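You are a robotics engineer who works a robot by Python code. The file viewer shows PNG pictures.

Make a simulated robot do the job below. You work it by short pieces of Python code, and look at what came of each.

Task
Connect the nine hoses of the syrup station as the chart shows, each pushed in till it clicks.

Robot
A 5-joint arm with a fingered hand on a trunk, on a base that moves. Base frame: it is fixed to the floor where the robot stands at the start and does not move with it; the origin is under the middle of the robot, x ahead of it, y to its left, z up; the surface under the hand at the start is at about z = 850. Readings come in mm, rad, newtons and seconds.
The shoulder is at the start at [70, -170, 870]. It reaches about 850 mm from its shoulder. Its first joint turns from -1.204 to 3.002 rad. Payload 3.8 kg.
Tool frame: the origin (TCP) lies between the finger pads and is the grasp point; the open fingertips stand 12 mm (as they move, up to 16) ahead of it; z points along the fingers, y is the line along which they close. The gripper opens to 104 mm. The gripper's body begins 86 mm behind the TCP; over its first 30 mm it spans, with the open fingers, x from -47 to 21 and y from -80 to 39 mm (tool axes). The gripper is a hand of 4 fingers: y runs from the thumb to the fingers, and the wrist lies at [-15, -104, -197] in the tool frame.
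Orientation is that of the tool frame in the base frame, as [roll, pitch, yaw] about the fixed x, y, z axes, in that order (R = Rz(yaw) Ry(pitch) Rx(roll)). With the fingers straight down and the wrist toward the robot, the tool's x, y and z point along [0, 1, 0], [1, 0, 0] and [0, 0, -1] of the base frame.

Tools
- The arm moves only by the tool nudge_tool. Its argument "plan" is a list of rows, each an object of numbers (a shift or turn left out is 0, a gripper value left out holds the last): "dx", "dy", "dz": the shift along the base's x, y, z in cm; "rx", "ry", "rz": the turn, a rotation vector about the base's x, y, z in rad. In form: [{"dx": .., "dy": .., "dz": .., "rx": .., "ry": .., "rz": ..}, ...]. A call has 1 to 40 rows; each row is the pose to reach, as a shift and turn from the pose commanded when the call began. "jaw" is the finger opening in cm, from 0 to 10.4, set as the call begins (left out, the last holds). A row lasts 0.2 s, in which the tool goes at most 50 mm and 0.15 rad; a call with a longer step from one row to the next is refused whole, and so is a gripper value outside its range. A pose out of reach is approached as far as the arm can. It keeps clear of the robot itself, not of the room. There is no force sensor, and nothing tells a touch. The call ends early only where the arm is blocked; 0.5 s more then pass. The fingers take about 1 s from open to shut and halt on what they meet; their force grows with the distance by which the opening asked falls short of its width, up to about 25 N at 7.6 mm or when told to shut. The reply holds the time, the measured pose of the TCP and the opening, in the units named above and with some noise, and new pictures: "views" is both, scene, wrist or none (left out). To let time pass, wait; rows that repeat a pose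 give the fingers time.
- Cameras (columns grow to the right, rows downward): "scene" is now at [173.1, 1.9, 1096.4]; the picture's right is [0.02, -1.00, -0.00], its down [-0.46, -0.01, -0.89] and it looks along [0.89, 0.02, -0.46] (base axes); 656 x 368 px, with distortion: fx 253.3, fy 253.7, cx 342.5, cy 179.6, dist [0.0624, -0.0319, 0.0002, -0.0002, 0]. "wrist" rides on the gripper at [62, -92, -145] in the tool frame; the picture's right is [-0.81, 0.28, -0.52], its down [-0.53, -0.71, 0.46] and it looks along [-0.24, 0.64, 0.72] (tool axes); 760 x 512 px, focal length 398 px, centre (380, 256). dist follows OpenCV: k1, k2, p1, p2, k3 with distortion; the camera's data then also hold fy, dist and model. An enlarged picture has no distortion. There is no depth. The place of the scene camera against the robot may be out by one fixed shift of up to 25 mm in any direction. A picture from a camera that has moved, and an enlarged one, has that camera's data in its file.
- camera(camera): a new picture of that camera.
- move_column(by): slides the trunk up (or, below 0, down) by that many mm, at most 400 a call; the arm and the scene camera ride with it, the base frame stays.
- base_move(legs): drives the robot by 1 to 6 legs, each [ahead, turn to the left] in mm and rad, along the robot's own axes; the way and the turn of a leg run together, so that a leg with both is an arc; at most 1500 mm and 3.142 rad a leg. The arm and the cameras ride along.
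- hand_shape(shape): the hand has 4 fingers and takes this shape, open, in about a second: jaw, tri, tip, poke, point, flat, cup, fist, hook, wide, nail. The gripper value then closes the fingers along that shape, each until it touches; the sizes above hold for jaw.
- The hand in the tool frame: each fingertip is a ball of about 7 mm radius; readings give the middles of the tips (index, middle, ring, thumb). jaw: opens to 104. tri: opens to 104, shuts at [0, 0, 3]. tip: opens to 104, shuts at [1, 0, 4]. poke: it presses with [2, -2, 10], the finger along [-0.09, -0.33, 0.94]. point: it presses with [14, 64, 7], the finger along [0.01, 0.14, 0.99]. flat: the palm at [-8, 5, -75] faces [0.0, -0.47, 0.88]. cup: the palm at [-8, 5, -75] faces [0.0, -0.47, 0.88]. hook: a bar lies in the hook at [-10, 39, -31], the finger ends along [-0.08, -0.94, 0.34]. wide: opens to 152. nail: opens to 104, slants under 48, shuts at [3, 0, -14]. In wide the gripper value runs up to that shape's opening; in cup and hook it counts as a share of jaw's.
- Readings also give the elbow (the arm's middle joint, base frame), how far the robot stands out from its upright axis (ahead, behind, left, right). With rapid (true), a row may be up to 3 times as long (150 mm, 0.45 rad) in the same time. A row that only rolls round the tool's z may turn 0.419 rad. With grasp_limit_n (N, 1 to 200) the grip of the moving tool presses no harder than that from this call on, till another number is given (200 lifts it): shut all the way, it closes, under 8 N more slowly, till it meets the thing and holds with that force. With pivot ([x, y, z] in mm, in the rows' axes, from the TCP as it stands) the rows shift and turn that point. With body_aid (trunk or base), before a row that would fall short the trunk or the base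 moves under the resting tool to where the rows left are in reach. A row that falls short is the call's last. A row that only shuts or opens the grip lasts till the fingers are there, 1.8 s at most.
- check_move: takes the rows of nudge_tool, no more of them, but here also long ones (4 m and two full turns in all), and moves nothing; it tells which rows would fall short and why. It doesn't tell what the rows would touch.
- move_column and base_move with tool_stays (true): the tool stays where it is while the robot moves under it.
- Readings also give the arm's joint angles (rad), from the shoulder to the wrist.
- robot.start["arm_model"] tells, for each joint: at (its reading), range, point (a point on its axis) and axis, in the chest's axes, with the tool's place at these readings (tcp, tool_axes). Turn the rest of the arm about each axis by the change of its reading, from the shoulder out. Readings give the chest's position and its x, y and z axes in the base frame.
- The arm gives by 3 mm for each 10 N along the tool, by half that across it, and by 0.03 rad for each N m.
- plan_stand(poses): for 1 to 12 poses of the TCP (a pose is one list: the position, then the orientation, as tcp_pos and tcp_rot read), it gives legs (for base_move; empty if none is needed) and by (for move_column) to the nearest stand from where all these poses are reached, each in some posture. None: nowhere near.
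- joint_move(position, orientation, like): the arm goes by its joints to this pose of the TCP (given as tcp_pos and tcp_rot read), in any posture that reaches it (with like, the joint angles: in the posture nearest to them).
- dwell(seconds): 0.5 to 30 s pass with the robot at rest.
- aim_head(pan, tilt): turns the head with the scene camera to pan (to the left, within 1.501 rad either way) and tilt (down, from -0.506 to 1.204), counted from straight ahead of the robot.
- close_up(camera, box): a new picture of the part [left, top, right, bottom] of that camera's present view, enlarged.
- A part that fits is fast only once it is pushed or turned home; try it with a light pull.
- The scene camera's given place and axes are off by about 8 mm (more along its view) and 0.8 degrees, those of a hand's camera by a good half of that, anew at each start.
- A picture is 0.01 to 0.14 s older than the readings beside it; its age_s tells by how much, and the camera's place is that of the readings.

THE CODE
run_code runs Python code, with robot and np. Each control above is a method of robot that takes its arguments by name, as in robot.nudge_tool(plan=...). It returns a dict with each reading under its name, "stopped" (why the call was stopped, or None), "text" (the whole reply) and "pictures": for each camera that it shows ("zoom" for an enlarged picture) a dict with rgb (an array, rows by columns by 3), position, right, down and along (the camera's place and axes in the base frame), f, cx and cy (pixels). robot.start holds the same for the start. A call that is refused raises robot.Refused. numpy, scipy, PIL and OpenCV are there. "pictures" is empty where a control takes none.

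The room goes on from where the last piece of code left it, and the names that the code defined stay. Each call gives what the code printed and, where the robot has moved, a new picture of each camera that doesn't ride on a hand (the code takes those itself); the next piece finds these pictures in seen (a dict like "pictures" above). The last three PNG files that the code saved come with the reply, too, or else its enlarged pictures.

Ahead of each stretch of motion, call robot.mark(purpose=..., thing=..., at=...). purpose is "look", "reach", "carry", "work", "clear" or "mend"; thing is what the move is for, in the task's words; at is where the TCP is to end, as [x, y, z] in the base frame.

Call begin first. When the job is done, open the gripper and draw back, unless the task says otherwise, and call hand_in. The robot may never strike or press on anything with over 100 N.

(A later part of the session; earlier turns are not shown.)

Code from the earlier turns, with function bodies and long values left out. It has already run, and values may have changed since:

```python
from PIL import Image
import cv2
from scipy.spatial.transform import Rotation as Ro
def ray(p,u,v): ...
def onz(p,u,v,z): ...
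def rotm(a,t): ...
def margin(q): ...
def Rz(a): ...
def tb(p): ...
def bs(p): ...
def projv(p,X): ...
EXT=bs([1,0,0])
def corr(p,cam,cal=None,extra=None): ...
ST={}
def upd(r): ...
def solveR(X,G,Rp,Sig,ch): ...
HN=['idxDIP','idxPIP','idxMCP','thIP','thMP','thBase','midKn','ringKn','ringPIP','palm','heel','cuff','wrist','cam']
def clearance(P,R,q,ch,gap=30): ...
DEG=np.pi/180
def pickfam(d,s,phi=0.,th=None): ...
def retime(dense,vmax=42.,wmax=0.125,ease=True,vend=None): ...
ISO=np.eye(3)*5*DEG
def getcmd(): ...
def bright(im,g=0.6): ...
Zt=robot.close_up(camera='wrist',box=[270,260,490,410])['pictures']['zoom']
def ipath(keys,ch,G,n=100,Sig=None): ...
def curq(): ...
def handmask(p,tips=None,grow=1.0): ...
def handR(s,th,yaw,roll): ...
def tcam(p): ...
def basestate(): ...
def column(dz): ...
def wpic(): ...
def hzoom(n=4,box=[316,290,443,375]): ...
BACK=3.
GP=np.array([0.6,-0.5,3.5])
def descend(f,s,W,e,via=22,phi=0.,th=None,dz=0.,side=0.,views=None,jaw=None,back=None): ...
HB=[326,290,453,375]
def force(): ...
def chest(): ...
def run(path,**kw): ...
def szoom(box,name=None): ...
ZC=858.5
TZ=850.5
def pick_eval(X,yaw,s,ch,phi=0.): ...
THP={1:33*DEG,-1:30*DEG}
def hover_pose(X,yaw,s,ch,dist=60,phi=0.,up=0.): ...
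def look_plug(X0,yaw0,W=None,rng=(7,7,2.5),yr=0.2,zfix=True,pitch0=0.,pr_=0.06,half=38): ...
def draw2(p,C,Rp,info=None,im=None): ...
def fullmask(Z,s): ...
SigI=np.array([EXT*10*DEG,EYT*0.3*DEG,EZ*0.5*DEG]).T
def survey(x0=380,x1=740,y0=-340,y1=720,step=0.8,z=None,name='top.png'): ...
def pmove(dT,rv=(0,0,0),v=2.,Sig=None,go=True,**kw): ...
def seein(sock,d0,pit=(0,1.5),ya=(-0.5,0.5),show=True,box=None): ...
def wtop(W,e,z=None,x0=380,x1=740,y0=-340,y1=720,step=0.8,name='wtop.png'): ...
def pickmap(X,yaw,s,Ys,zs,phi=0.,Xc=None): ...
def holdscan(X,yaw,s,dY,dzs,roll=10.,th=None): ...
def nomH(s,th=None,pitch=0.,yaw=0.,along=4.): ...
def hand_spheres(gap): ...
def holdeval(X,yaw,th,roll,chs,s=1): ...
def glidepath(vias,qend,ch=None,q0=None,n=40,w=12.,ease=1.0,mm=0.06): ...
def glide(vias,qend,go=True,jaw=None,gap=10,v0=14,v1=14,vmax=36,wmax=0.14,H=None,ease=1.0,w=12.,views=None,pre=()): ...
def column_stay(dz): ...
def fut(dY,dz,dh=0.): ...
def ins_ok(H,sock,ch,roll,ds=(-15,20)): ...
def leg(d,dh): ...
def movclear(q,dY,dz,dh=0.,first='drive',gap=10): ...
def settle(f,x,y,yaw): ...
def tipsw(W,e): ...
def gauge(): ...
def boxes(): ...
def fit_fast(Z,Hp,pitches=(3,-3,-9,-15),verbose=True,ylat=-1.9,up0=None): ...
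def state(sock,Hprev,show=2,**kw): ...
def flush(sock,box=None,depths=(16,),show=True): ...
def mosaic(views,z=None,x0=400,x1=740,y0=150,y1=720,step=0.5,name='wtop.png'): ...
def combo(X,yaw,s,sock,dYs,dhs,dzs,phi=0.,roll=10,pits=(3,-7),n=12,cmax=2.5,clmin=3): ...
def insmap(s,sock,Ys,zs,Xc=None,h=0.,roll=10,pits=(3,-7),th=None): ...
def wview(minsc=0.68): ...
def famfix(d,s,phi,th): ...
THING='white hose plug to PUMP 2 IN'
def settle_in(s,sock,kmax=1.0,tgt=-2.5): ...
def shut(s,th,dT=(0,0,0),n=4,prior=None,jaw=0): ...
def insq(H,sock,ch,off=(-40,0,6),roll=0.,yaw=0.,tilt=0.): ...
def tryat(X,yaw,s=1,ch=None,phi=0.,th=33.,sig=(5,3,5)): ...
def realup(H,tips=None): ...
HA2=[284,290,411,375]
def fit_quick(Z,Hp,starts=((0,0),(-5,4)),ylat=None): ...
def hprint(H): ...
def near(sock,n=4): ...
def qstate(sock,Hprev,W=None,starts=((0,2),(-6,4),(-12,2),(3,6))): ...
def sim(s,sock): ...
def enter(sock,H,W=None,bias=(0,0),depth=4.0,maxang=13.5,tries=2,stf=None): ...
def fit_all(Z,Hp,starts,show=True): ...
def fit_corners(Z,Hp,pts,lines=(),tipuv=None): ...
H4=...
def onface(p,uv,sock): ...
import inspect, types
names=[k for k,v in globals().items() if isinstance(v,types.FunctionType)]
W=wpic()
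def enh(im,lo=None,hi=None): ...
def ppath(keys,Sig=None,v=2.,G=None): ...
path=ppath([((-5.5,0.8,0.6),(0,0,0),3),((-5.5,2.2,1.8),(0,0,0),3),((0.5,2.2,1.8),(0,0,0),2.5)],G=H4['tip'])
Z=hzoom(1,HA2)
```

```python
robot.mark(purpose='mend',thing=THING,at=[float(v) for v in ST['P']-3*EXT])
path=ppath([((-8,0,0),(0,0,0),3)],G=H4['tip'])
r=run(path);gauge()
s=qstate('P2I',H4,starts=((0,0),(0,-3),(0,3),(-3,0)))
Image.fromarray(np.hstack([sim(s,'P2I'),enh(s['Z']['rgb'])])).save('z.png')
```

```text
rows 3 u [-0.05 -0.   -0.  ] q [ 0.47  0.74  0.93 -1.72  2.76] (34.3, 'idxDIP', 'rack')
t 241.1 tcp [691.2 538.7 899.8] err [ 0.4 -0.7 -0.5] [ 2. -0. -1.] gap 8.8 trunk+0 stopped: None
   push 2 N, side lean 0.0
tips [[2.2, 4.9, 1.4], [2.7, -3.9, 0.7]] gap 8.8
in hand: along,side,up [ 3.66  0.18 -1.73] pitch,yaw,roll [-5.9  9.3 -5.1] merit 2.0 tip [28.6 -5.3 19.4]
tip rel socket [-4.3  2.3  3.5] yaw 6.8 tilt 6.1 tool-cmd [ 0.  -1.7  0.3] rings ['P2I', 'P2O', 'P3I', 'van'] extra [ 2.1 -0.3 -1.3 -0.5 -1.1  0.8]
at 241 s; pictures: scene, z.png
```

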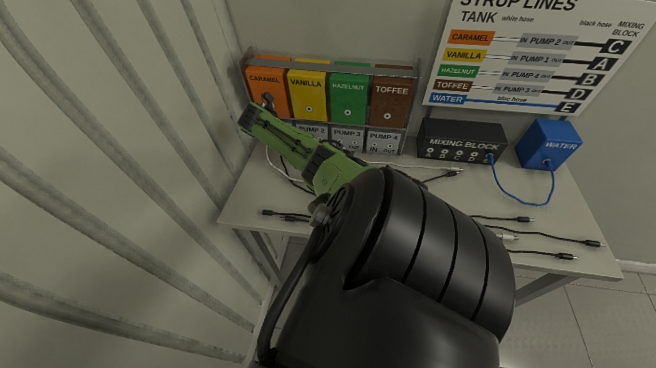

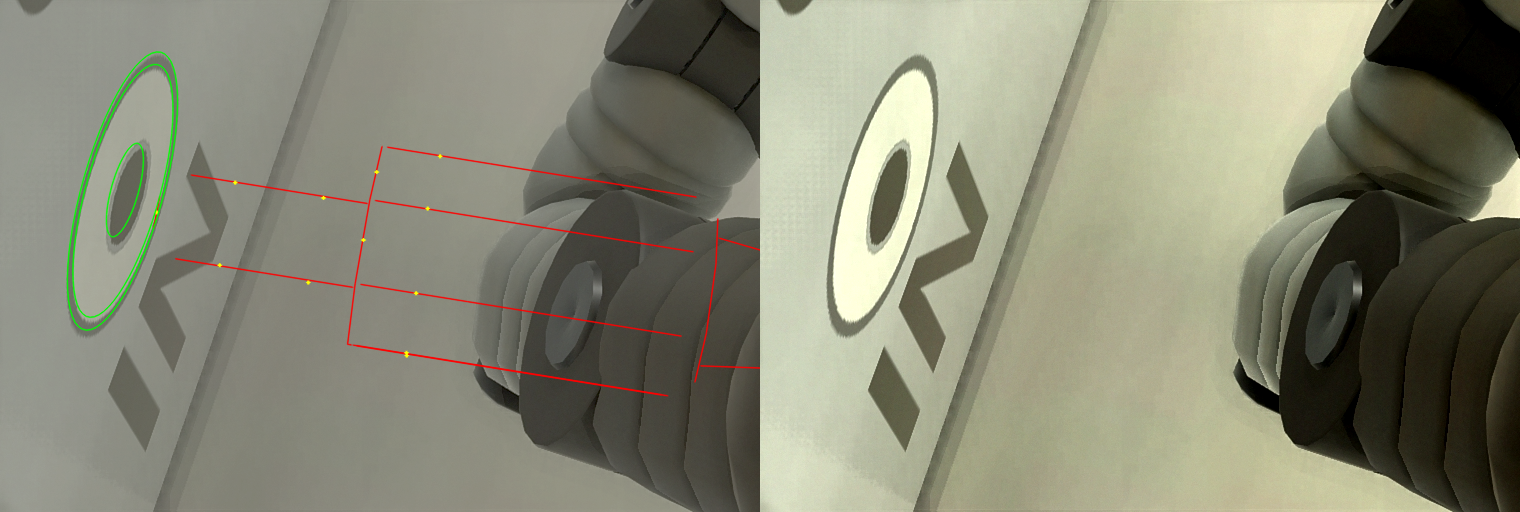

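```python
import linecache,re
ks=[k for k in linecache.cache if not k.startswith('/usr') and 'site-packages' not in k];print(len(ks),ks[:3])
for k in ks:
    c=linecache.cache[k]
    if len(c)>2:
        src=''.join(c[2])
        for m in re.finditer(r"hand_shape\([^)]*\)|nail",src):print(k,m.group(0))
W,e=wview();Image.fromarray(bright(W['rgb'])).save('w.png');tiles=survey()
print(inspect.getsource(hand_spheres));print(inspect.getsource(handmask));print(ST['tips'])
```

```text
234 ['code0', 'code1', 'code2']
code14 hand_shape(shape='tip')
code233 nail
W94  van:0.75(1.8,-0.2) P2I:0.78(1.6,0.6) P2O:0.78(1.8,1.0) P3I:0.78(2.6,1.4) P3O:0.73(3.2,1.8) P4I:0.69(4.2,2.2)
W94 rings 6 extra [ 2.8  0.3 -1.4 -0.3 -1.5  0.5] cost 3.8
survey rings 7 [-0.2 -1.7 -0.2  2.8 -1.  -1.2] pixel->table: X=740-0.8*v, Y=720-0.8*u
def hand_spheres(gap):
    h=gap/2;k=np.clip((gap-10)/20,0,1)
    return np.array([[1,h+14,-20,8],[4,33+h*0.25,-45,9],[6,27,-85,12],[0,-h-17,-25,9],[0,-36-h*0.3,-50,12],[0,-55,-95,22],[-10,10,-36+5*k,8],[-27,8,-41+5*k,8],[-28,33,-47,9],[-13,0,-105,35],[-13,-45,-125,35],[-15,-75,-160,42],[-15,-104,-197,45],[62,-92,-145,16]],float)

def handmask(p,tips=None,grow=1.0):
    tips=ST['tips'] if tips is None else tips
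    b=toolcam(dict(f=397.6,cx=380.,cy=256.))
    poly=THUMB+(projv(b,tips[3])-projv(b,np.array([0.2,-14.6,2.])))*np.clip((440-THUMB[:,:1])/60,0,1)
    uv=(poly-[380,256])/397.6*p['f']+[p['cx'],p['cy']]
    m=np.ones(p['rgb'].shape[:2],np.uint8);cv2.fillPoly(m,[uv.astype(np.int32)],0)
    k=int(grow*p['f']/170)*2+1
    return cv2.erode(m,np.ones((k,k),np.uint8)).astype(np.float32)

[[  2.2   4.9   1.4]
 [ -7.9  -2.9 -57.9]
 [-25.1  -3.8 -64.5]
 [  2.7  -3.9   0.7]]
at 241 s; pictures: w.png, top.png
```

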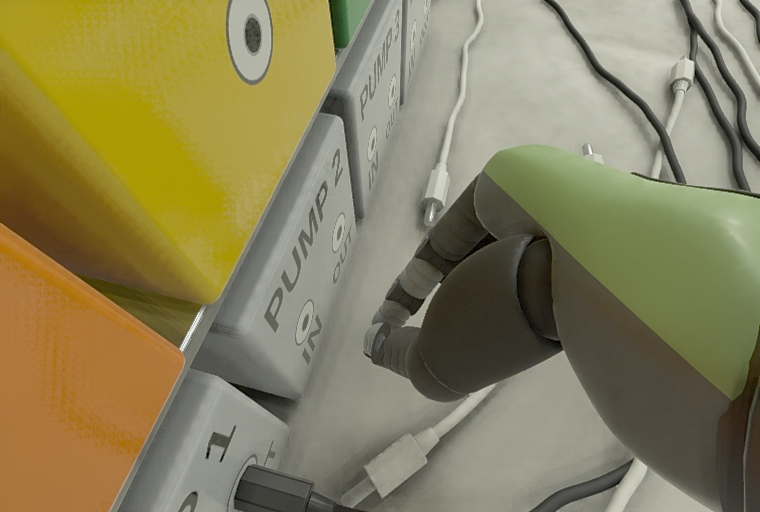

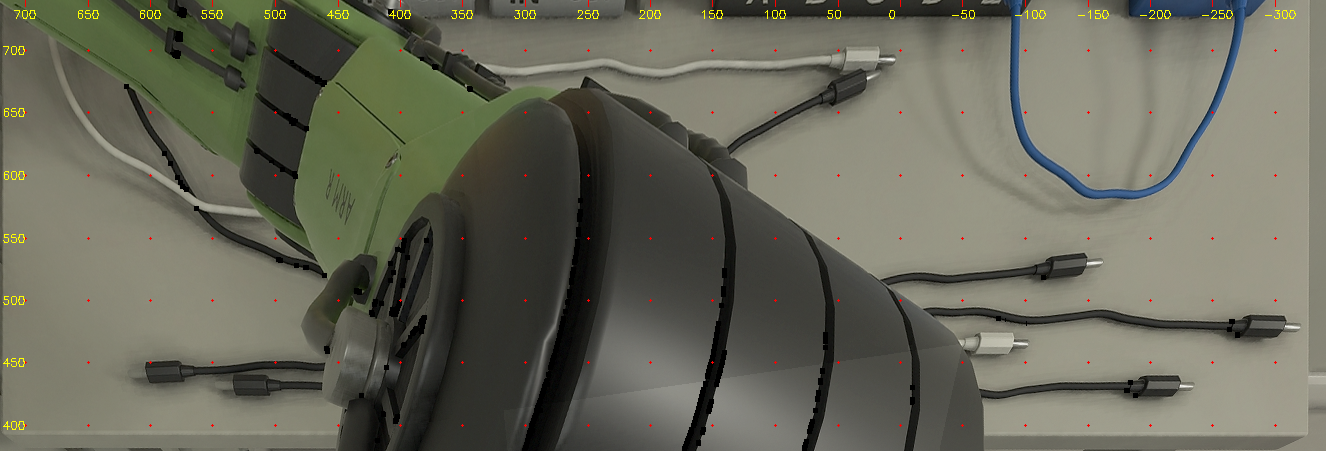

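```python
pw=corr(W,'wrist',extra=e)
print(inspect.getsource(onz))
for nm,uv in dict(tip=(345,503),front=(376,480),back=(416,447),boot=(437,431),hose=(488,388),k1a=(535,510),k1b=(630,467)).items():
    print(nm,np.round(onz(pw,uv,ZC if nm in('tip','front','back','boot') else TZ+4),1))
Zt=hzoom(4,[335,300,425,390]);Image.fromarray(enh(Zt['rgb'])).save('z.png')
```

```text
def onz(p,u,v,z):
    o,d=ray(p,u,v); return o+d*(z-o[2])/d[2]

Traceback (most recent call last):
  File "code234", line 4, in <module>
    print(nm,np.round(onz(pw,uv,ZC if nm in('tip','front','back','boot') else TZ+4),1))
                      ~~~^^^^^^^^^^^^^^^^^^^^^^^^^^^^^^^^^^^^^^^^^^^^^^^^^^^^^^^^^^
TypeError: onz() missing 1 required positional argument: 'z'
at 241 s; pictures: none, as the robot has not moved
```

```python
for nm,uv in dict(tip=(345,503),front=(376,480),back=(416,447),boot=(437,431),hose=(488,388),k1a=(535,510),k1b=(630,467)).items():
    print(nm,np.round(tb(onz(pw,*uv,ZC if nm in('tip','front','back','boot') else TZ+4)),1))
Zt=hzoom(4,[335,300,425,390]);Image.fromarray(enh(Zt['rgb'])).save('z.png')
print(tipsw(W,e),curq().round(2),basestate(),chest()[0])
```

```text
tip [693.4 605.6 858.5]
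front [682.2 593.3 858.5]
back [667.1 575.1 858.5]
boot [658.6 565.5 858.5]
hose [636.2 537.7 854.5]
k1a [609.3 586.5 854.5]
k1b [566.9 557.6 854.5]
[array([693.46, 532.47, 899.23]), array([693.749, 540.959, 901.689])] [ 0.47  0.73  0.93 -1.73  2.77] (np.float64(-15.539552937119389), np.float64(252.2389438499029), np.float64(-0.16883097849372053)) [  21.447  250.342 1324.2  ]
at 241 s; pictures: z.png
```

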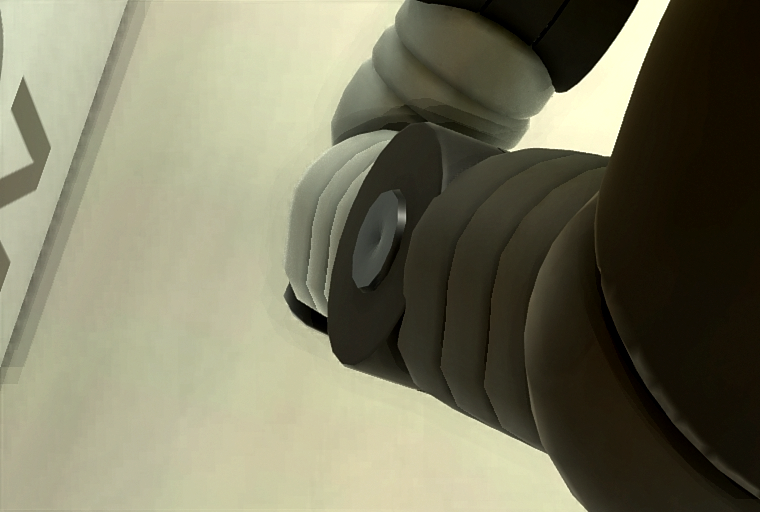

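```python
f=look_plug([674.5,584],50*DEG,W=W,half=30)
Image.fromarray(f['im']).save('z.png')
X=tb(f['C']);yaw=np.arctan2(tb(f['R'][:,0])[1],tb(f['R'][:,0])[0]);print(X,yaw/DEG)
print(pick_eval(X,yaw,1,chest()))
for y_ in (50,40,30):tryat([X[0],X[1],ZC+1],y_)
print(boxes())
```

```text
W96  P2I:0.78(1.6,0.6) P2O:0.78(1.8,1.0)
W96 rings 2 extra [-0.8 -0.  -1.6 -0.3 -1.1 -0.3] cost 1.2
plug at [675.1 584.4 858.5] yaw 48.7 pitch 0.8 roll 33.8 score 1.42
[675.091 584.39  858.508] 48.680403240385345
{'cost': np.float64(7.812748293856778), 'th': np.float64(27.7), 'dev': array([5.3, 1.9, 1.6]), 'q': array([ 0.13,  0.76,  1.24, -1.31,  2.19]), 'cl': (20.0, 'idxDIP', 'table')}
[np.float64(675.0914699243815), np.float64(584.3898078353506), 859.5] 50 theta 31 roll 2 yaw 52 [ 0.09  0.77  1.27 -1.24  2.22] m 0.76 (19.9, 'thIP', 'bootP1O')
[np.float64(675.0914699243815), np.float64(584.3898078353506), 859.5] 40 theta 29 roll 4 yaw 44 [ 0.18  0.74  1.2  -1.35  2.26] m 0.66 (16.1, 'thIP', 'bootP1O')
[np.float64(675.0914699243815), np.float64(584.3898078353506), 859.5] 30 theta 27 roll 6 yaw 36 [ 0.27  0.72  1.12 -1.44  2.32] m 0.57 (12.3, 'thIP', 'bootP1O')
{'table': ([392, -335, 760.5], [860, 715, 850.5]), 'rack': ([np.float64(728.6380361511509), 200, 850.5], [860, 705, 1150.5]), 'mix': ([np.float64(729.6380361511509), -108, 850.5], [830, 152, 950.5]), 'water': ([np.float64(729.6380361511509), -285, 850.5], [830, -190, 985.5]), 'chart': ([815, -300, 850.5], [900, 200, 1330.5]), 'wall': ([860, -3000, 0], [1000, 1000, 3000]), 'left': ([-2000, 752, 0], [1000, 900, 3000]), 'plugE': ([np.float64(701.5220418607246), np.float64(-73.1689958314063), np.float64(888.9209522621444)], [np.float64(729.5220418607246), np.float64(-59.168995831406306), np.float64(902.9209522621444)]), 'bootE': ([np.float64(669.5220418607246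), np.float64(-69.6689958314063), np.float64(891.9209522621444)], [np.float64(701.5220418607246), np.float64(-62.668995831406306), np.float64(899.4209522621444)]), 'plugP1O': ([np.float64(701.638036151151), np.float64(601.0096091894748), np.float64(888.849157594133)], [np.float64(729.638036151151), np.float64(615.0096091894748), np.float64(902.849157594133)]), 'bootP1O': ([np.float64(669.638036151151), np.float64(604.5096091894748), np.float64(891.849157594133)], [np.float64(701.638036151151), np.float64(611.5096091894748), np.float64(899.349157594133)]), 'plugP1I': ([np.float64(701.638036151151), np.float64(652.7999809972774), np.float64(888.849157594133)], [np.float64(729.638036151151), np.float64(666.7999809972774), np.float64(902.849157594133)]), 'bootP1I': ([np.float64(669.638036151151), np.float64(656.2999809972774), np.float64(891.849157594133)], [np.float64(701.638036151151), np.float64(663.2999809972774), np.float64(899.349157594133)]), 'plugwat': ([np.float64(701.6235701609594), np.float64(-241.2764506912578), np.float64(888.9209522621444)], [np.float64(729.6235701609594), np.float64(-227.2764506912578), np.float64(902.9209522621444)]), 'bootwat': ([np.float64(669.6235701609594), np.float64(-237.7764506912578), np.float64(891.9209522621444)], [np.float64(701.6235701609594), np.float64(-230.7764506912578), np.float64(899.4209522621444)])}
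at 241 s; pictures: z.png
```

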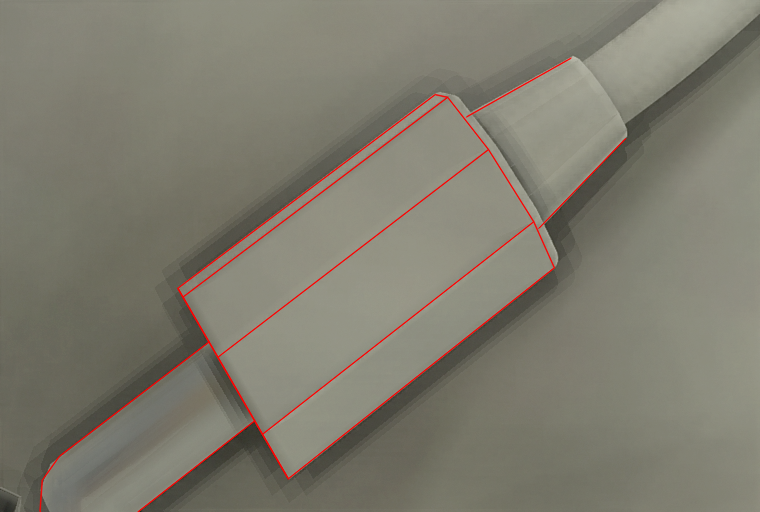

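```python
THING='white hose plug to PUMP 2 IN'
hv,fin=hover_pose(X,yaw,1,chest(),dist=70)
print(hv['q'].round(2),tb(hv['P']).round(0),clearance(hv['P'],hv['R'],hv['q'],chest(),104))
robot.mark(purpose='mend',thing=THING,at=[float(v) for v in hv['P']])
r=glide([],hv['q'],jaw=28,gap=28)
r=robot.hand_shape(shape='nail');upd(r);print(r['text'])
W=wpic();Image.fromarray(bright(W['rgb'])).save('w.png')
```

```text
[-0.11  0.9   1.62 -1.46  2.47] [652. 554. 923.] (26.7, 'idxDIP', 'rack')
rows 7 min clear (39.8, 'thIP', 'bootP1O') min margin 0.28
t 243.3 tcp [652.1 554.2 920. ] err [-0.5  0.7 -3. ] [-4.  3. -2.] gap 25.9 trunk+0 stopped: None
   push -1 N, side lean 0.2
time_s: 244.2
tcp_pos: [728.8, 447.3, 921.8]
tcp_rot: [3.123, -0.645, 0.696]
finger_gap: 98.0
shape: nail
fingertips: [[-0.5, 57.5, 1.8], [-9.1, -4.4, -47.4], [-25.1, -7.2, -55.1], [0.7, -58.1, 2.1]]
joint angles: [-0.108, 0.897, 0.0, 1.611, 0.0, -1.463, 2.473]
elbow: [457.4, 184.3, 1113.0]
trunk travel left (down, up): [-777.0, 163.0]
robot x, y, heading: [25.2, 252.9, 1.251]
stands out: [457.0, 272.0, 309.0, 672.0]
chest position: [21.4, 250.3, 1324.2]
chest axes: [[0.3189, 0.9478, 0.0], [-0.9478, 0.3189, 0.0003], [0.0003, -0.0001, 1.0]]
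head pan, tilt: [-1.25, 0.901]
at 245 s; pictures: scene, w.png
```

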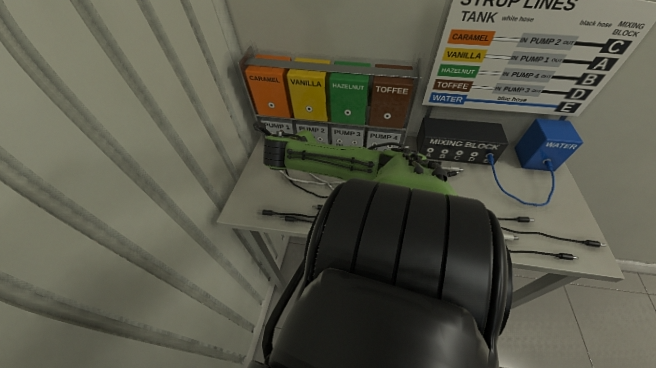

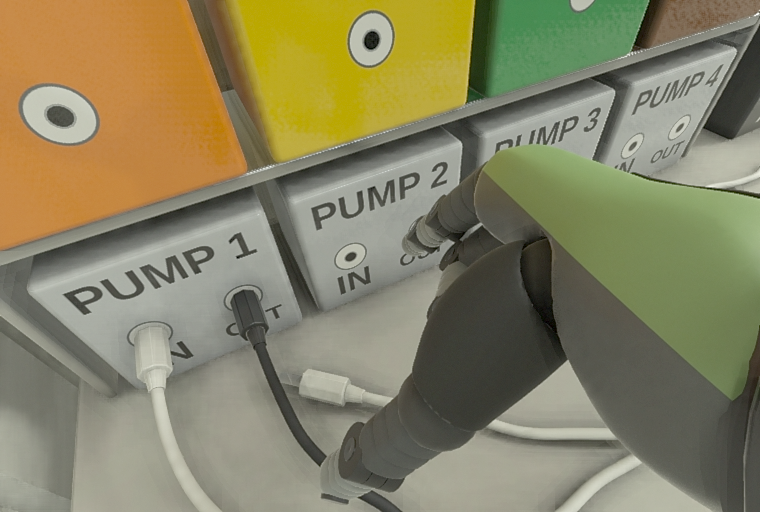

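```python
hv2,_=hover_pose(X,yaw,1,chest(),dist=58)
Pc,Rc=getcmd()
dense=ipath([(Pc+Rc@GP,Rc),(hv2['X'],hv2['R'])],chest(),GP,n=8,Sig=pickfam(bs([np.cos(yaw),np.sin(yaw),0]),1)[1])
r=run(retime(dense,vmax=3,ease=False),jaw=28);print(ST['tips'])
W=wpic();Z=hzoom(3,[320,250,470,400]);Image.fromarray(np.hstack([bright(W['rgb']),enh(Z['rgb'])])).save('w.png')
```

```text
t 249.4 tcp [655.1 558.  910.2] err [-0.7 -0.1 -2.1] [-3.  2. -3.] gap 30.2 trunk+0 stopped: None
   push -0 N, side lean -0.1
[[  1.8  20.7 -14.2]
 [ -9.1  -4.4 -47.4]
 [-25.1  -7.2 -55.1]
 [  2.3 -23.8 -15. ]]
at 249 s; pictures: scene, w.png
```

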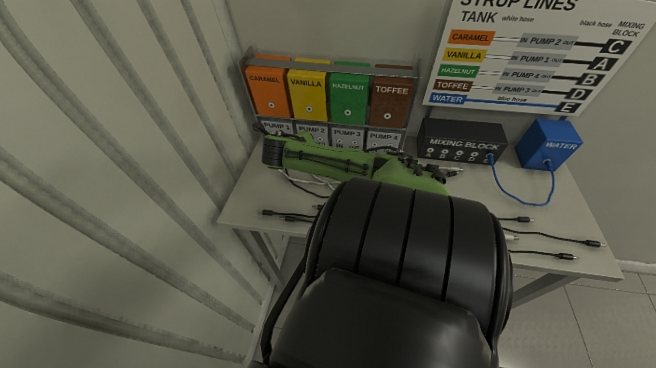

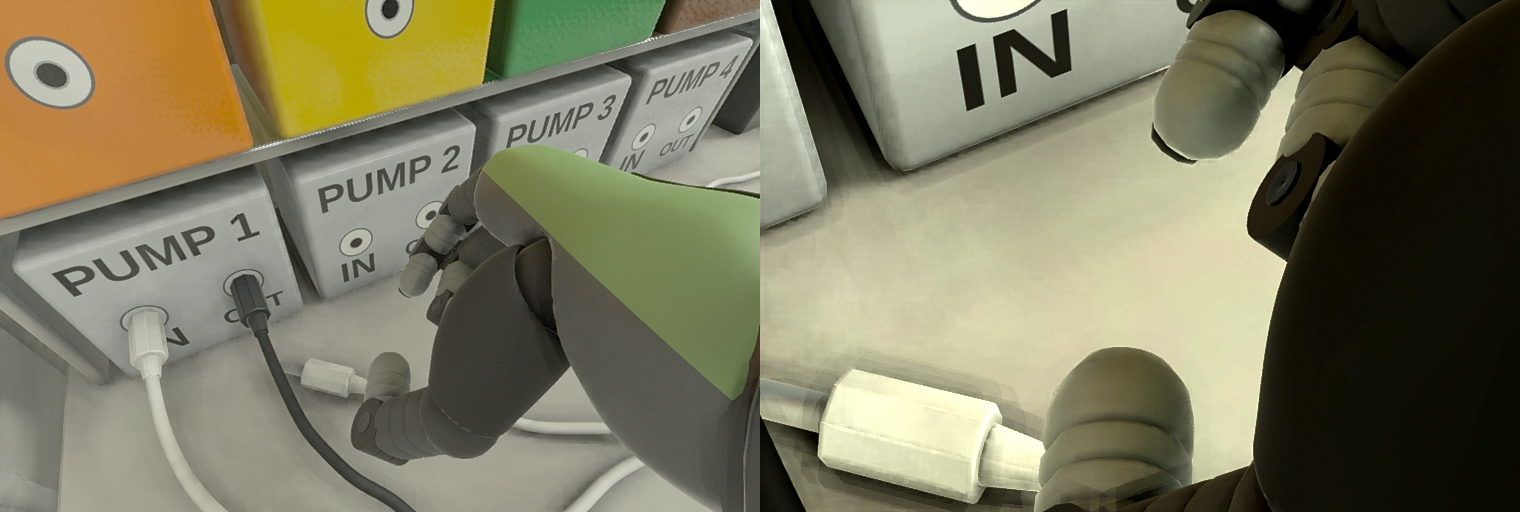

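```python
def onx(p,uv,x):
    o,d=ray(p,*uv);return o+d*(x-o[0])/d[0]
pz=tcam(Z);pW=tcam(W)
print('mid DIP',onx(pz,(523,183),-9.1+7).round(1),'thumb IP',onx(pW,(366,418),2.3+8).round(1),'idx nail',onx(pz,(412,155),1.8).round(1))
for t in ST['tips']:print(t,projv(pz,t).round(0),projv(pW,t).round(0))
Z2=hzoom(4,[385,215,500,330]);Z3=hzoom(4,[320,340,500,480])
S=szoom([235,105,335,170])
Image.fromarray(np.hstack([enh(Z2['rgb']),enh(Z3['rgb'])])).save('w.png');Image.fromarray(enh(S['rgb'])).save('z.png')
print(Z2['f'],Z2['cx'],Z2['cy'])
```

```text
mid DIP [ -2.1   2.4 -33. ] thumb IP [ 10.3 -48.  -27.7] idx nail [  1.8  14.8 -10.5]
[  1.8  20.7 -14.2] [438. 110.] [412. 282.]
[ -9.1  -4.4 -47.4] [648. 217.] [474. 314.]
[-25.1  -7.2 -55.1] [814. 291.] [522. 335.]
[  2.3 -23.8 -15. ] [349. 409.] [386. 370.]
1770.0 101.7 182.5
at 249 s; pictures: w.png, z.png
```

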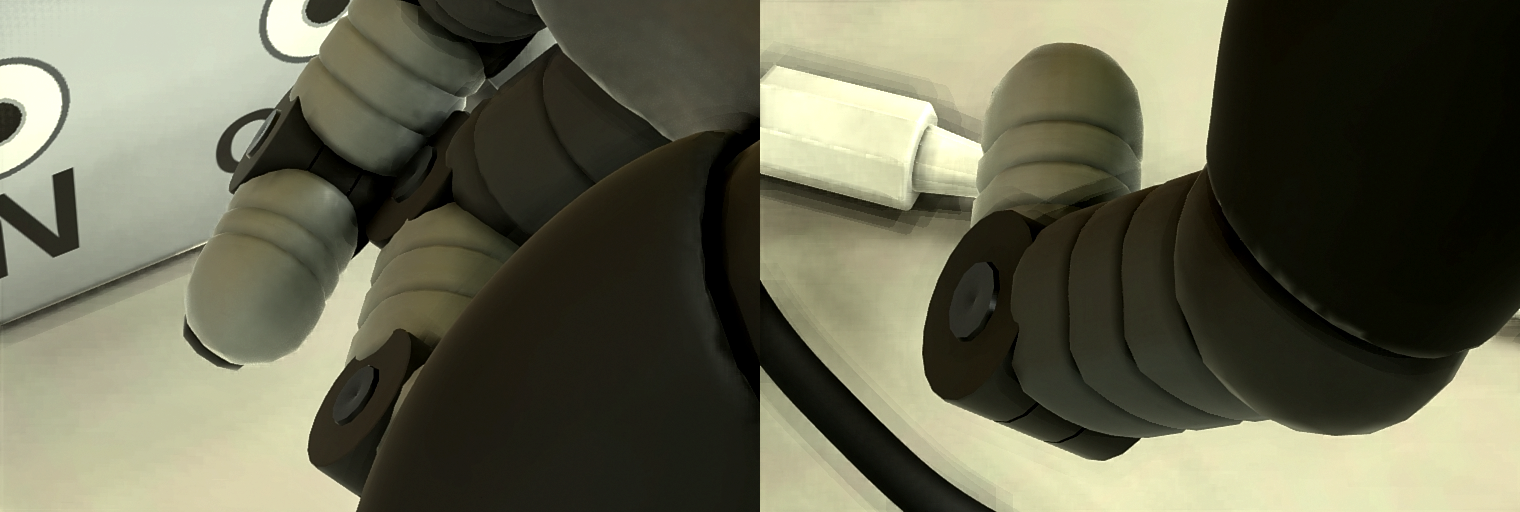

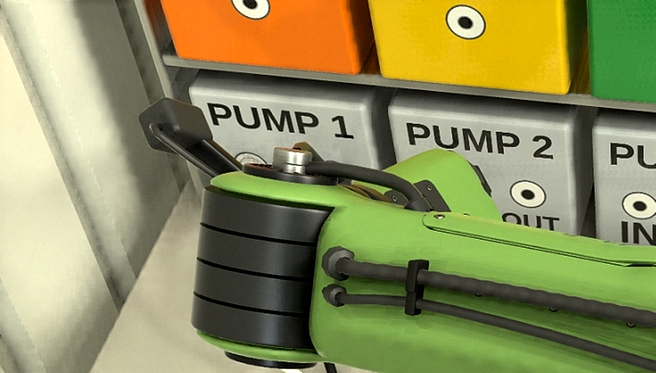

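```python
p2=tcam(Z2);p3=tcam(Z3)
print('idx DIP',onx(p2,(266,135),1.8+7).round(1),'mid DIP',onx(p2,(355,395),-9.1+7).round(1),'mid PIP',onx(p2,(415,172),-9.5+7.5).round(1),'thIP',onx(p3,(974-760,300),2.3+7.5).round(1))
print(HN)
```

```text
idx DIP [  8.8  33.3 -22.8] mid DIP [ -2.1   2.3 -33. ] mid PIP [ -2.   28.5 -34.7] thIP [  9.8 -48.8 -26.5]
['idxDIP', 'idxPIP', 'idxMCP', 'thIP', 'thMP', 'thBase', 'midKn', 'ringKn', 'ringPIP', 'palm', 'heel', 'cuff', 'wrist', 'cam']
at 249 s; pictures: none, as the robot has not moved
```

```python
TIPMODE=dict(GP=GP.copy(),THP=dict(THP),BACK=BACK,hs=hand_spheres,HN=list(HN),hm=handmask,fm=fullmask)
GP=np.array([2.3,-1.3,-14.5]);THP={1:25*DEG,-1:38*DEG};BACK=6.0
def hand_spheres(gap):
    h=min(gap,48)/2
    return np.array([[2,h+18.3,-23,8],[4,36+h*0.35,-47,9],[6,27,-85,12],[2.3,-h-33.5,-26.5,10.5],[2.3,-h-20,-21,8.5],[0,-h*0.6-44,-58,13],[0,-55,-95,22],[-9.1,2.3,-33,8.5],[-9.5,28.5,-34.7,9],[-25.5,-0.5,-40.5,8.5],[-27,27,-41,9],[-13,0,-105,35],[-13,-45,-125,35],[-15,-75,-160,42],[-15,-104,-197,45],[62,-92,-145,16]],float)
HN=['idxDIP','idxPIP','idxMCP','thIP','thDist','thMP','thBase','midKn','midPIP','ringKn','ringPIP','palm','heel','cuff','wrist','cam']
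def nomH(s,th=None,pitch=0.,yaw=0.,along=None):
    th=THP[s] if th is None else th;along=BACK if along is None else along
    R0=handR(s,th,0,0);Rp=R0@Rz(yaw*DEG)@rotm(np.array([0,1.,0]),pitch*DEG);e=Rp[:,0]
    C=GP+e*along
    return dict(s=s,th=th,e=e,C=C,tip=C+29*e,R=Rp@rotm(np.array([1.,0,0]),0.),x=np.array([along,0,0,0,0,0.]))
def ins_ok(H,sock,ch,roll,ds=(-15,17)):
    so=[insq(H,sock,ch,(d,0,0),roll) for d in ds]
    if any(s is None for s in so):return None
    return dict(roll=round(so[-1]['u'][0]*12+roll),q3=round(float(so[-1]['q'][2]),2),m=round(float(min(margin(s['q']) for s in so)),2),cl=min(clearance(s['P'],s['R'],s['q'],ch,14) for s in so))
print(pick_eval(X,yaw,1,chest()))
for pit in (3,0,-4,-8):print(pit,ins_ok(nomH(1,pitch=pit),'P2I',chest(),10))
for yw in (-6,6):print('yaw',yw,ins_ok(nomH(1,yaw=yw),'P2I',chest(),10))
```

```text
{'cost': np.float64(6.292756566976215), 'th': np.float64(21.8), 'dev': array([3.2, 2. , 1.5]), 'q': array([ 0.23,  0.72,  1.1 , -1.31,  2.07]), 'cl': (6.6, 'idxDIP', 'table')}
3 {'roll': 12, 'q3': 0.69, 'm': 0.28, 'cl': (9.6, 'cam', 'rack')}
0 {'roll': 12, 'q3': 0.62, 'm': 0.31, 'cl': (2.0, 'cam', 'rack')}
-4 {'roll': 11, 'q3': 0.5, 'm': 0.31, 'cl': (-8.0, 'cam', 'rack')}
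-8 None
yaw -6 {'roll': 10, 'q3': 0.73, 'm': 0.32, 'cl': (10.1, 'idxDIP', 'rack')}
yaw 6 None
at 249 s; pictures: none, as the robot has not moved
```

```python
o=combo(X,yaw,1,'P2I',[0,20,40,60],[0,5,9.7],[-40,-20,0,20,40],pits=(3,0),clmin=0,cmax=7,n=14)
for dz in (-20,0,20,40):print(dz,pick_eval(X,yaw,1,fut(0,dz)),ins_ok(nomH(1),'P2I',fut(0,dz),10))
```

```text
0.1 dY 0 dh 0 dz -40 pick [0.3 0.1 0.1] [ 0.19  0.77  1.26 -1.42  2.12] ins [(10, 0.81, 0.18, (8.8, 'cam', 'rack')), (9, 0.75, 0.17, (1.3, 'cam', 'rack'))]
0.1 dY 20 dh 0 dz -20 pick [-0.5 -0.2 -0.1] [ 0.11  0.77  1.27 -1.38  2.19] ins [(8, 0.83, 0.2, (10.8, 'cam', 'rack')), (7, 0.77, 0.19, (3.3, 'cam', 'rack'))]
0.2 dY 0 dh 5 dz 20 pick [-0.3 -0.1 -0.1] [ 0.11  0.77  1.07 -1.24  2.25] ins [(9, 0.52, 0.26, (10.3, 'cam', 'rack')), (9, 0.43, 0.32, (2.8, 'cam', 'rack'))]
0.3 dY 40 dh 0 dz 0 pick [-0.9 -0.3 -0.2] [ 0.04  0.77  1.28 -1.33  2.24] ins [(6, 0.83, 0.22, (11.6, 'thDist', 'rack')), (5, 0.77, 0.21, (4.3, 'cam', 'rack'))]
0.4 dY 60 dh 0 dz 20 pick [-0.9 -0.2 -0.1] [-0.02  0.77  1.27 -1.28  2.28] ins [(4, 0.82, 0.25, (11.6, 'thDist', 'rack')), (3, 0.76, 0.24, (4.3, 'cam', 'rack'))]
1.7 dY 40 dh 5 dz 40 pick [-2.8 -0.6 -0.2] [-0.05  0.79  1.15 -1.18  2.38] ins [(4, 0.61, 0.2, (11.8, 'thDist', 'rack')), (3, 0.54, 0.26, (9.1, 'cam', 'rack'))]
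2.1 dY 20 dh 5 dz 20 pick [-3.2 -0.8 -0.3] [-0.    0.8   1.17 -1.23  2.35] ins [(6, 0.65, 0.21, (11.9, 'thDist', 'rack')), (5, 0.58, 0.27, (10.1, 'cam', 'rack'))]
2.1 dY 0 dh 5 dz 0 pick [-3.  -0.9 -0.4] [ 0.06  0.8   1.17 -1.28  2.31] ins [(8, 0.66, 0.23, (11.8, 'thDist', 'rack')), (7, 0.59, 0.29, (9.6, 'cam', 'rack'))]
2.2 dY 20 dh 0 dz -40 pick [-2.7 -1.  -0.6] [ 0.08  0.8   1.35 -1.42  2.23] ins [(8, 0.93, 0.14, (11.8, 'thDist', 'rack')), (6, 0.87, 0.13, (8.8, 'cam', 'rack'))]
2.5 dY 60 dh 0 dz 0 pick [-3.6 -0.9 -0.3] [-0.07  0.81  1.36 -1.31  2.34] ins [(4, 0.93, 0.19, (11.9, 'thDist', 'rack')), (2, 0.88, 0.18, (11.1, 'cam', 'rack'))]
2.7 dY 40 dh 0 dz -20 pick [-3.5 -1.  -0.5] [ 0.    0.81  1.36 -1.37  2.29] ins [(6, 0.94, 0.17, (11.9, 'thDist', 'rack')), (4, 0.88, 0.15, (10.8, 'cam', 'rack'))]
4.2 dY 60 dh 5 dz 40 pick [-4.8 -0.9 -0.1] [-0.15  0.82  1.22 -1.17  2.48] ins [(1, 0.71, 0.16, (11.7, 'thIP', 'plugP1O')), (0, 0.64, 0.23, (11.4, 'thIP', 'plugP1O'))]
5.5 dY 40 dh 5 dz 20 pick [-5.7 -1.1 -0.3] [-0.11  0.83  1.25 -1.21  2.46] ins [(3, 0.75, 0.16, (12.1, 'thDist', 'rack')), (2, 0.69, 0.23, (11.8, 'thDist', 'rack'))]
6.5 dY 20 dh 5 dz 0 pick [-6.1 -1.3 -0.5] [-0.06  0.84  1.26 -1.26  2.42] ins [(5, 0.78, 0.17, (12.1, 'thDist', 'rack')), (4, 0.72, 0.23, (11.9, 'thDist', 'rack'))]
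-20 {'cost': np.float64(1.7754005642425519), 'th': np.float64(23.2), 'dev': array([1.8, 1.1, 0.8]), 'q': array([ 0.21,  0.75,  1.18, -1.37,  2.09]), 'cl': (6.1, 'thDist', 'table')} {'roll': 10, 'q3': 0.69, 'm': 0.24, 'cl': (2.0, 'cam', 'rack')}
0 {'cost': np.float64(6.292756566976215), 'th': np.float64(21.8), 'dev': array([3.2, 2. , 1.5]), 'q': array([ 0.23,  0.72,  1.1 , -1.31,  2.07]), 'cl': (6.6, 'idxDIP', 'table')} {'roll': 12, 'q3': 0.62, 'm': 0.31, 'cl': (2.0, 'cam', 'rack')}
20 {'cost': np.float64(13.890041978842746), 'th': np.float64(20.5), 'dev': array([4.4, 3.1, 2.2]), 'q': array([ 0.26,  0.7 ,  1.01, -1.24,  2.04]), 'cl': (6.0, 'idxDIP', 'table')} {'roll': 13, 'q3': 0.53, 'm': 0.32, 'cl': (2.0, 'cam', 'rack')}
40 {'cost': np.float64(25.052489244449475), 'th': np.float64(19.5), 'dev': array([5.4, 4.2, 3.1]), 'q': array([ 0.29,  0.68,  0.91, -1.17,  2.01]), 'cl': (5.3, 'idxDIP', 'table')} None
at 249 s; pictures: none, as the robot has not moved
```

```python
BODY=np.array([(760,512),(760,130),(525,138),(486,155),(466,180),(440,215),(452,250),(440,275),(424,300),(424,330),(424,372),(420,385),(400,392),(385,402),(385,470),(440,470),(480,462),(505,440),(530,395),(565,360),(640,512)],float)
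def capsule(m,p,A,B,r):
    for t in np.linspace(0,1,8):
        Xc=np.array(A)*(1-t)+np.array(B)*t;uv=projv(p,Xc);rr=r*p['f']/((Xc-p['position'])@p['along'])
        cv2.circle(m,(int(uv[0]),int(uv[1])),int(rr),0,-1)
def handmask(p,tips=None,grow=1.0,index=True):
    tips=np.array(ST['tips'] if tips is None else tips);q=tcam(p)
    uv=(BODY-[380,256])/397.6*p['f']+[p['cx'],p['cy']]
    m=np.ones(p['rgb'].shape[:2],np.uint8);cv2.fillPoly(m,[uv.astype(np.int32)],0)
    th=tips[3];IP=th+[0,-25,-11.5];capsule(m,q,th,IP,8.0);capsule(m,q,IP+[3,0,0],IP,11.5);capsule(m,q,IP,IP+[0,-8,-35],10)
    if index:
        ix=tips[0];D=ix+[0,12.6,-8.6];capsule(m,q,ix,D,7.3);capsule(m,q,D,D+[1,8,-25],8.5)
    k=int(grow*p['f']/170)*2+1
    return cv2.erode(m,np.ones((k,k),np.uint8)).astype(np.float32)
def fullmask(Z,s):return handmask(Z,Z.get('tips',ST['tips']),grow=1.0)
robot.mark(purpose='reach',thing=THING,at=[float(v) for v in bs([X[0],X[1],ZC+10])])
print(movclear(curq(),0,-30,gap=28))
column(-30)
f=look_plug(X,yaw,half=32);W=f['W'];m=handmask(W)
Image.fromarray(np.hstack([(bright(W['rgb'])*(0.6+0.4*m[...,None])).astype(np.uint8),f['im']])).save('w.png');print(tipsw(W,f['e']))
```

```text
(41.1, 'ringPIP', 'table')
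t 250.4 chest z 1294.4 tcp [656.  558.5 882.9] tcp-cmd (array([-0.4, -0.5,  0.3]), array([-1.,  2., -1.])) None
W97  P2I:0.81(1.0,-0.8) P2O:0.80(0.8,-0.6) P3O:0.80(0.8,-0.6) P4I:0.85(0.8,-0.6) P4O:0.83(1.0,-0.6)
W97 rings 5 extra [-0.3  0.8 -1.1  0.4 -0.8  0.5] cost 1.5
plug at [674.7 584.  859.6] yaw 48.1 pitch -1.1 roll 35.3 score 1.39
[array([667.59 , 537.708, 895.12 ]), array([636.045, 566.198, 895.409])]
at 250 s; pictures: scene, w.png
```

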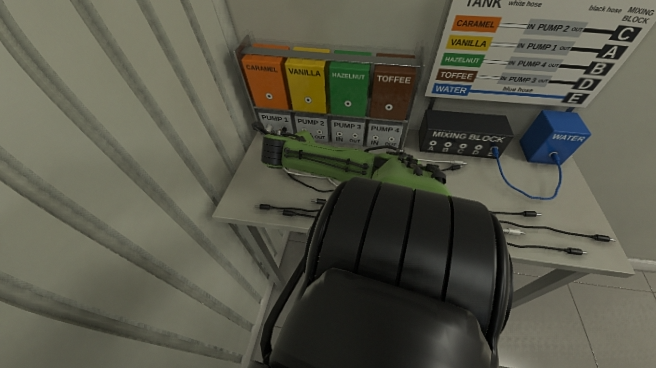

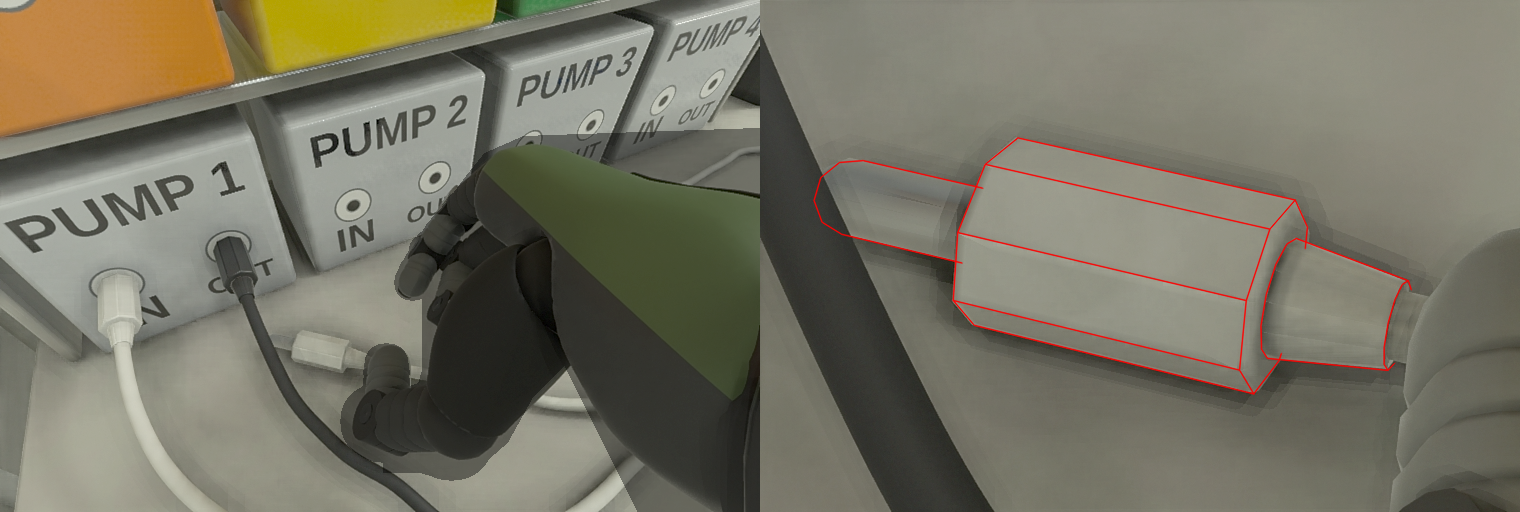

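```python
settle(f,674.7,584.1,48.3*DEG)
th,r=descend(f,1,f['W'],f['e'],via=18,dz=0.6,phi=0.,jaw=26)
W,e=wview();print(tipsw(W,e));gauge()
NA=[318,268,445,353]
Z=hzoom(2,[330,270,470,385]);Image.fromarray(np.hstack([bright(W['rgb']),enh(Z['rgb'])])).save('w.png')
```

```text
theta 23.7 dev [1.3 0.8 0.6] off [ 0.3 -2.6 -0.3] q [ 0.21  0.75  1.22 -1.4   2.11]
rows 5 min clear (6.8, 'thDist', 'table') min margin 0.55
t 251.8 tcp [673.2 584.3 844.7] err [-0.5 -0.  -0.5] [ 3. -0.  4.] gap 25.9 trunk+0 stopped: None
   push 4 N, side lean -0.4
W98  P2I:0.79(1.0,0.6) P2O:0.79(0.4,0.8) P3I:0.79(0.0,0.4) P3O:0.79(-0.4,0.4) P4I:0.81(-0.8,0.2)
W98 rings 5 extra [-0.7  0.1  0.8  0.2 -1.1 -1.1] cost 3.5
[array([687.008, 566.118, 857.195]), array([656.183, 593.229, 860.802])]
tips [[1.4, 20.5, -13.0], [2.9, -20.6, -15.6]] gap 25.9
at 252 s; pictures: scene, w.png
```

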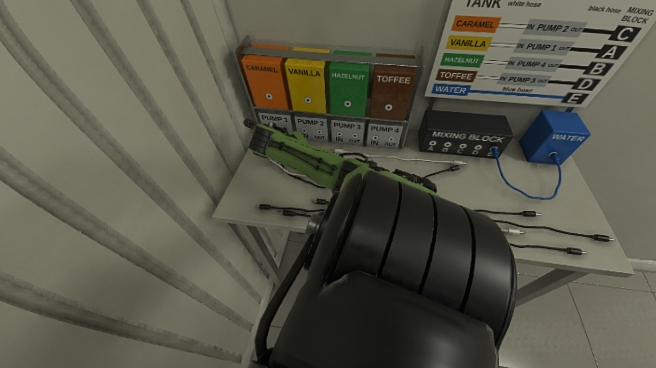

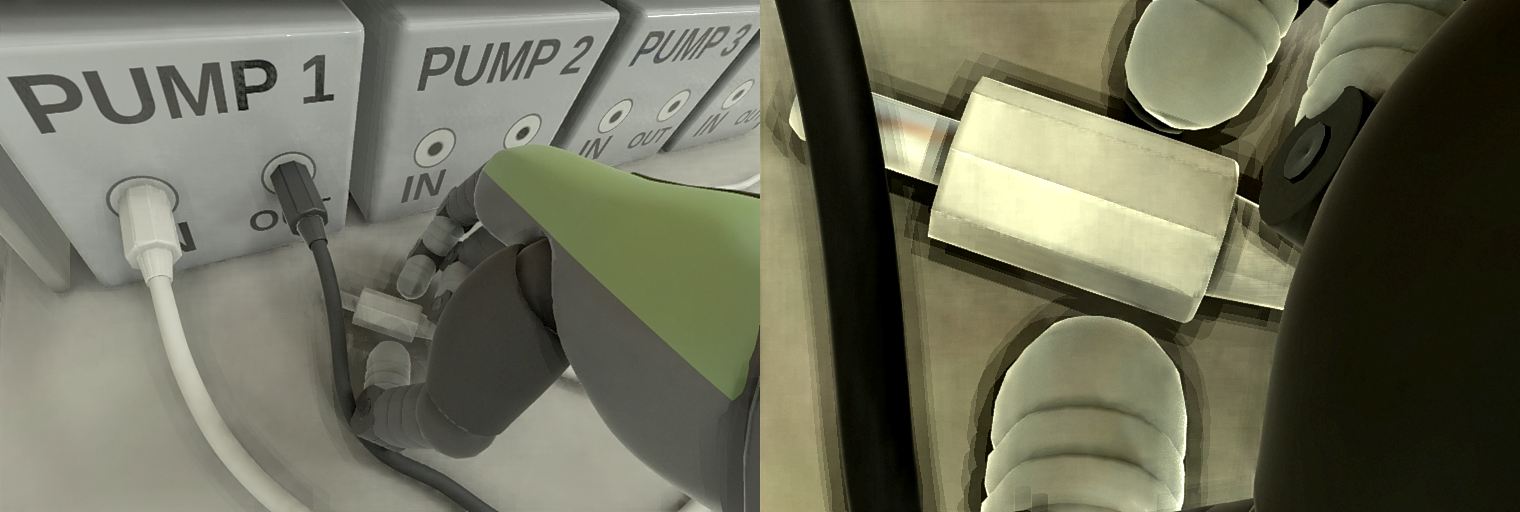

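```python
HA=HA2=[312,275,439,360]
def shut(s,th,dT=(0,0,0),rv=(0,0,0),n=4,jaw=6,starts=((0,0),(0,5),(0,-5),(4,0),(-4,0)),**kw):
    Pc,Rc=getcmd();M=lambda t:Ro.from_rotvec(bs(rv)*DEG*t).as_matrix()@Rc
    q0=solveR(Pc+Rc@GP+bs(dT)*0.5,GP,M(0.5),ISO,chest());q=solveR(Pc+Rc@GP+bs(dT),GP,M(1),ISO,chest())
    run([q0]+[q]*(n-1),jaw=jaw,**kw);gauge()
    return hzoom(2,HB if s<0 else HA)
d=np.array([np.cos(48.3*DEG),np.sin(48.3*DEG),0])
Z=shut(1,th,dT=(0,0,-0.2),rv=-2*d)
Image.fromarray(enh(Z['rgb'])).save('z.png')
W,e=wview();print(tipsw(W,e))
```

```text
t 253.1 tcp [672.5 584.1 844.2] err [-1.1 -0.2 -0.8] [-1.  1. -5.] gap 9.5 trunk+0 stopped: None
   push 1 N, side lean -0.1
tips [[4.3, 9.4, -13.9], [2.8, -13.8, -15.0]] gap 9.5
W99  P2I:0.79(1.2,-0.4) P2O:0.77(1.0,0.0) P3I:0.79(0.6,-0.4) P3O:0.80(0.2,-0.4) P4I:0.82(-0.2,-0.4)
W99 rings 5 extra [ 0.3 -0.8  0.7 -0.  -1.5 -0. ] cost 3.6
[array([679.621, 573.67 , 859.615]), array([660.865, 587.437, 860.231])]
at 254 s; pictures: scene, z.png
```

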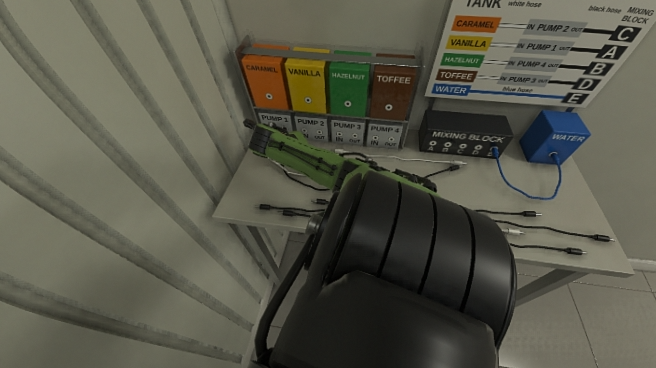

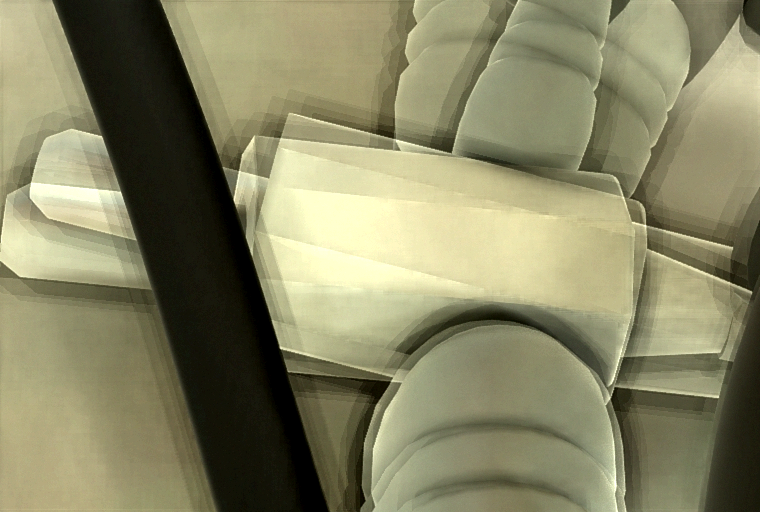

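```python
r=robot.camera(camera='wrist');upd(r);print(ST['t'],ST['tips'],ST['gap'])
Z=hzoom(1,HA);Image.fromarray(np.hstack([bright(r['pictures']['wrist']['rgb']),enh(Z['rgb'])])).save('z.png')
```

```text
Traceback (most recent call last):
  File "code246", line 1, in <module>
    r=robot.camera(camera='wrist');upd(r);print(ST['t'],ST['tips'],ST['gap'])
                                   ~~~^^^
  File "code21", line 6, in upd
    ST.update(P=np.array(r['tcp_pos']),R=Ro.from_euler('xyz',r['tcp_rot']).as_matrix(),q=np.array(r['joint angles'])[ACT],gap=r['finger_gap'],tips=np.array(r['fingertips']),
                         ~^^^^^^^^^^^
KeyError: 'tcp_pos'
at 254 s; pictures: none, as the robot has not moved
```

```python
print(r.keys(),r['text'])
Z=hzoom(1,HA);Image.fromarray(np.hstack([bright(r['pictures']['wrist']['rgb']),enh(Z['rgb'])])).save('z.png')
```

```text
dict_keys(['stopped', 'text', 'taken', 'pictures']) taken
at 254 s; pictures: z.png
```

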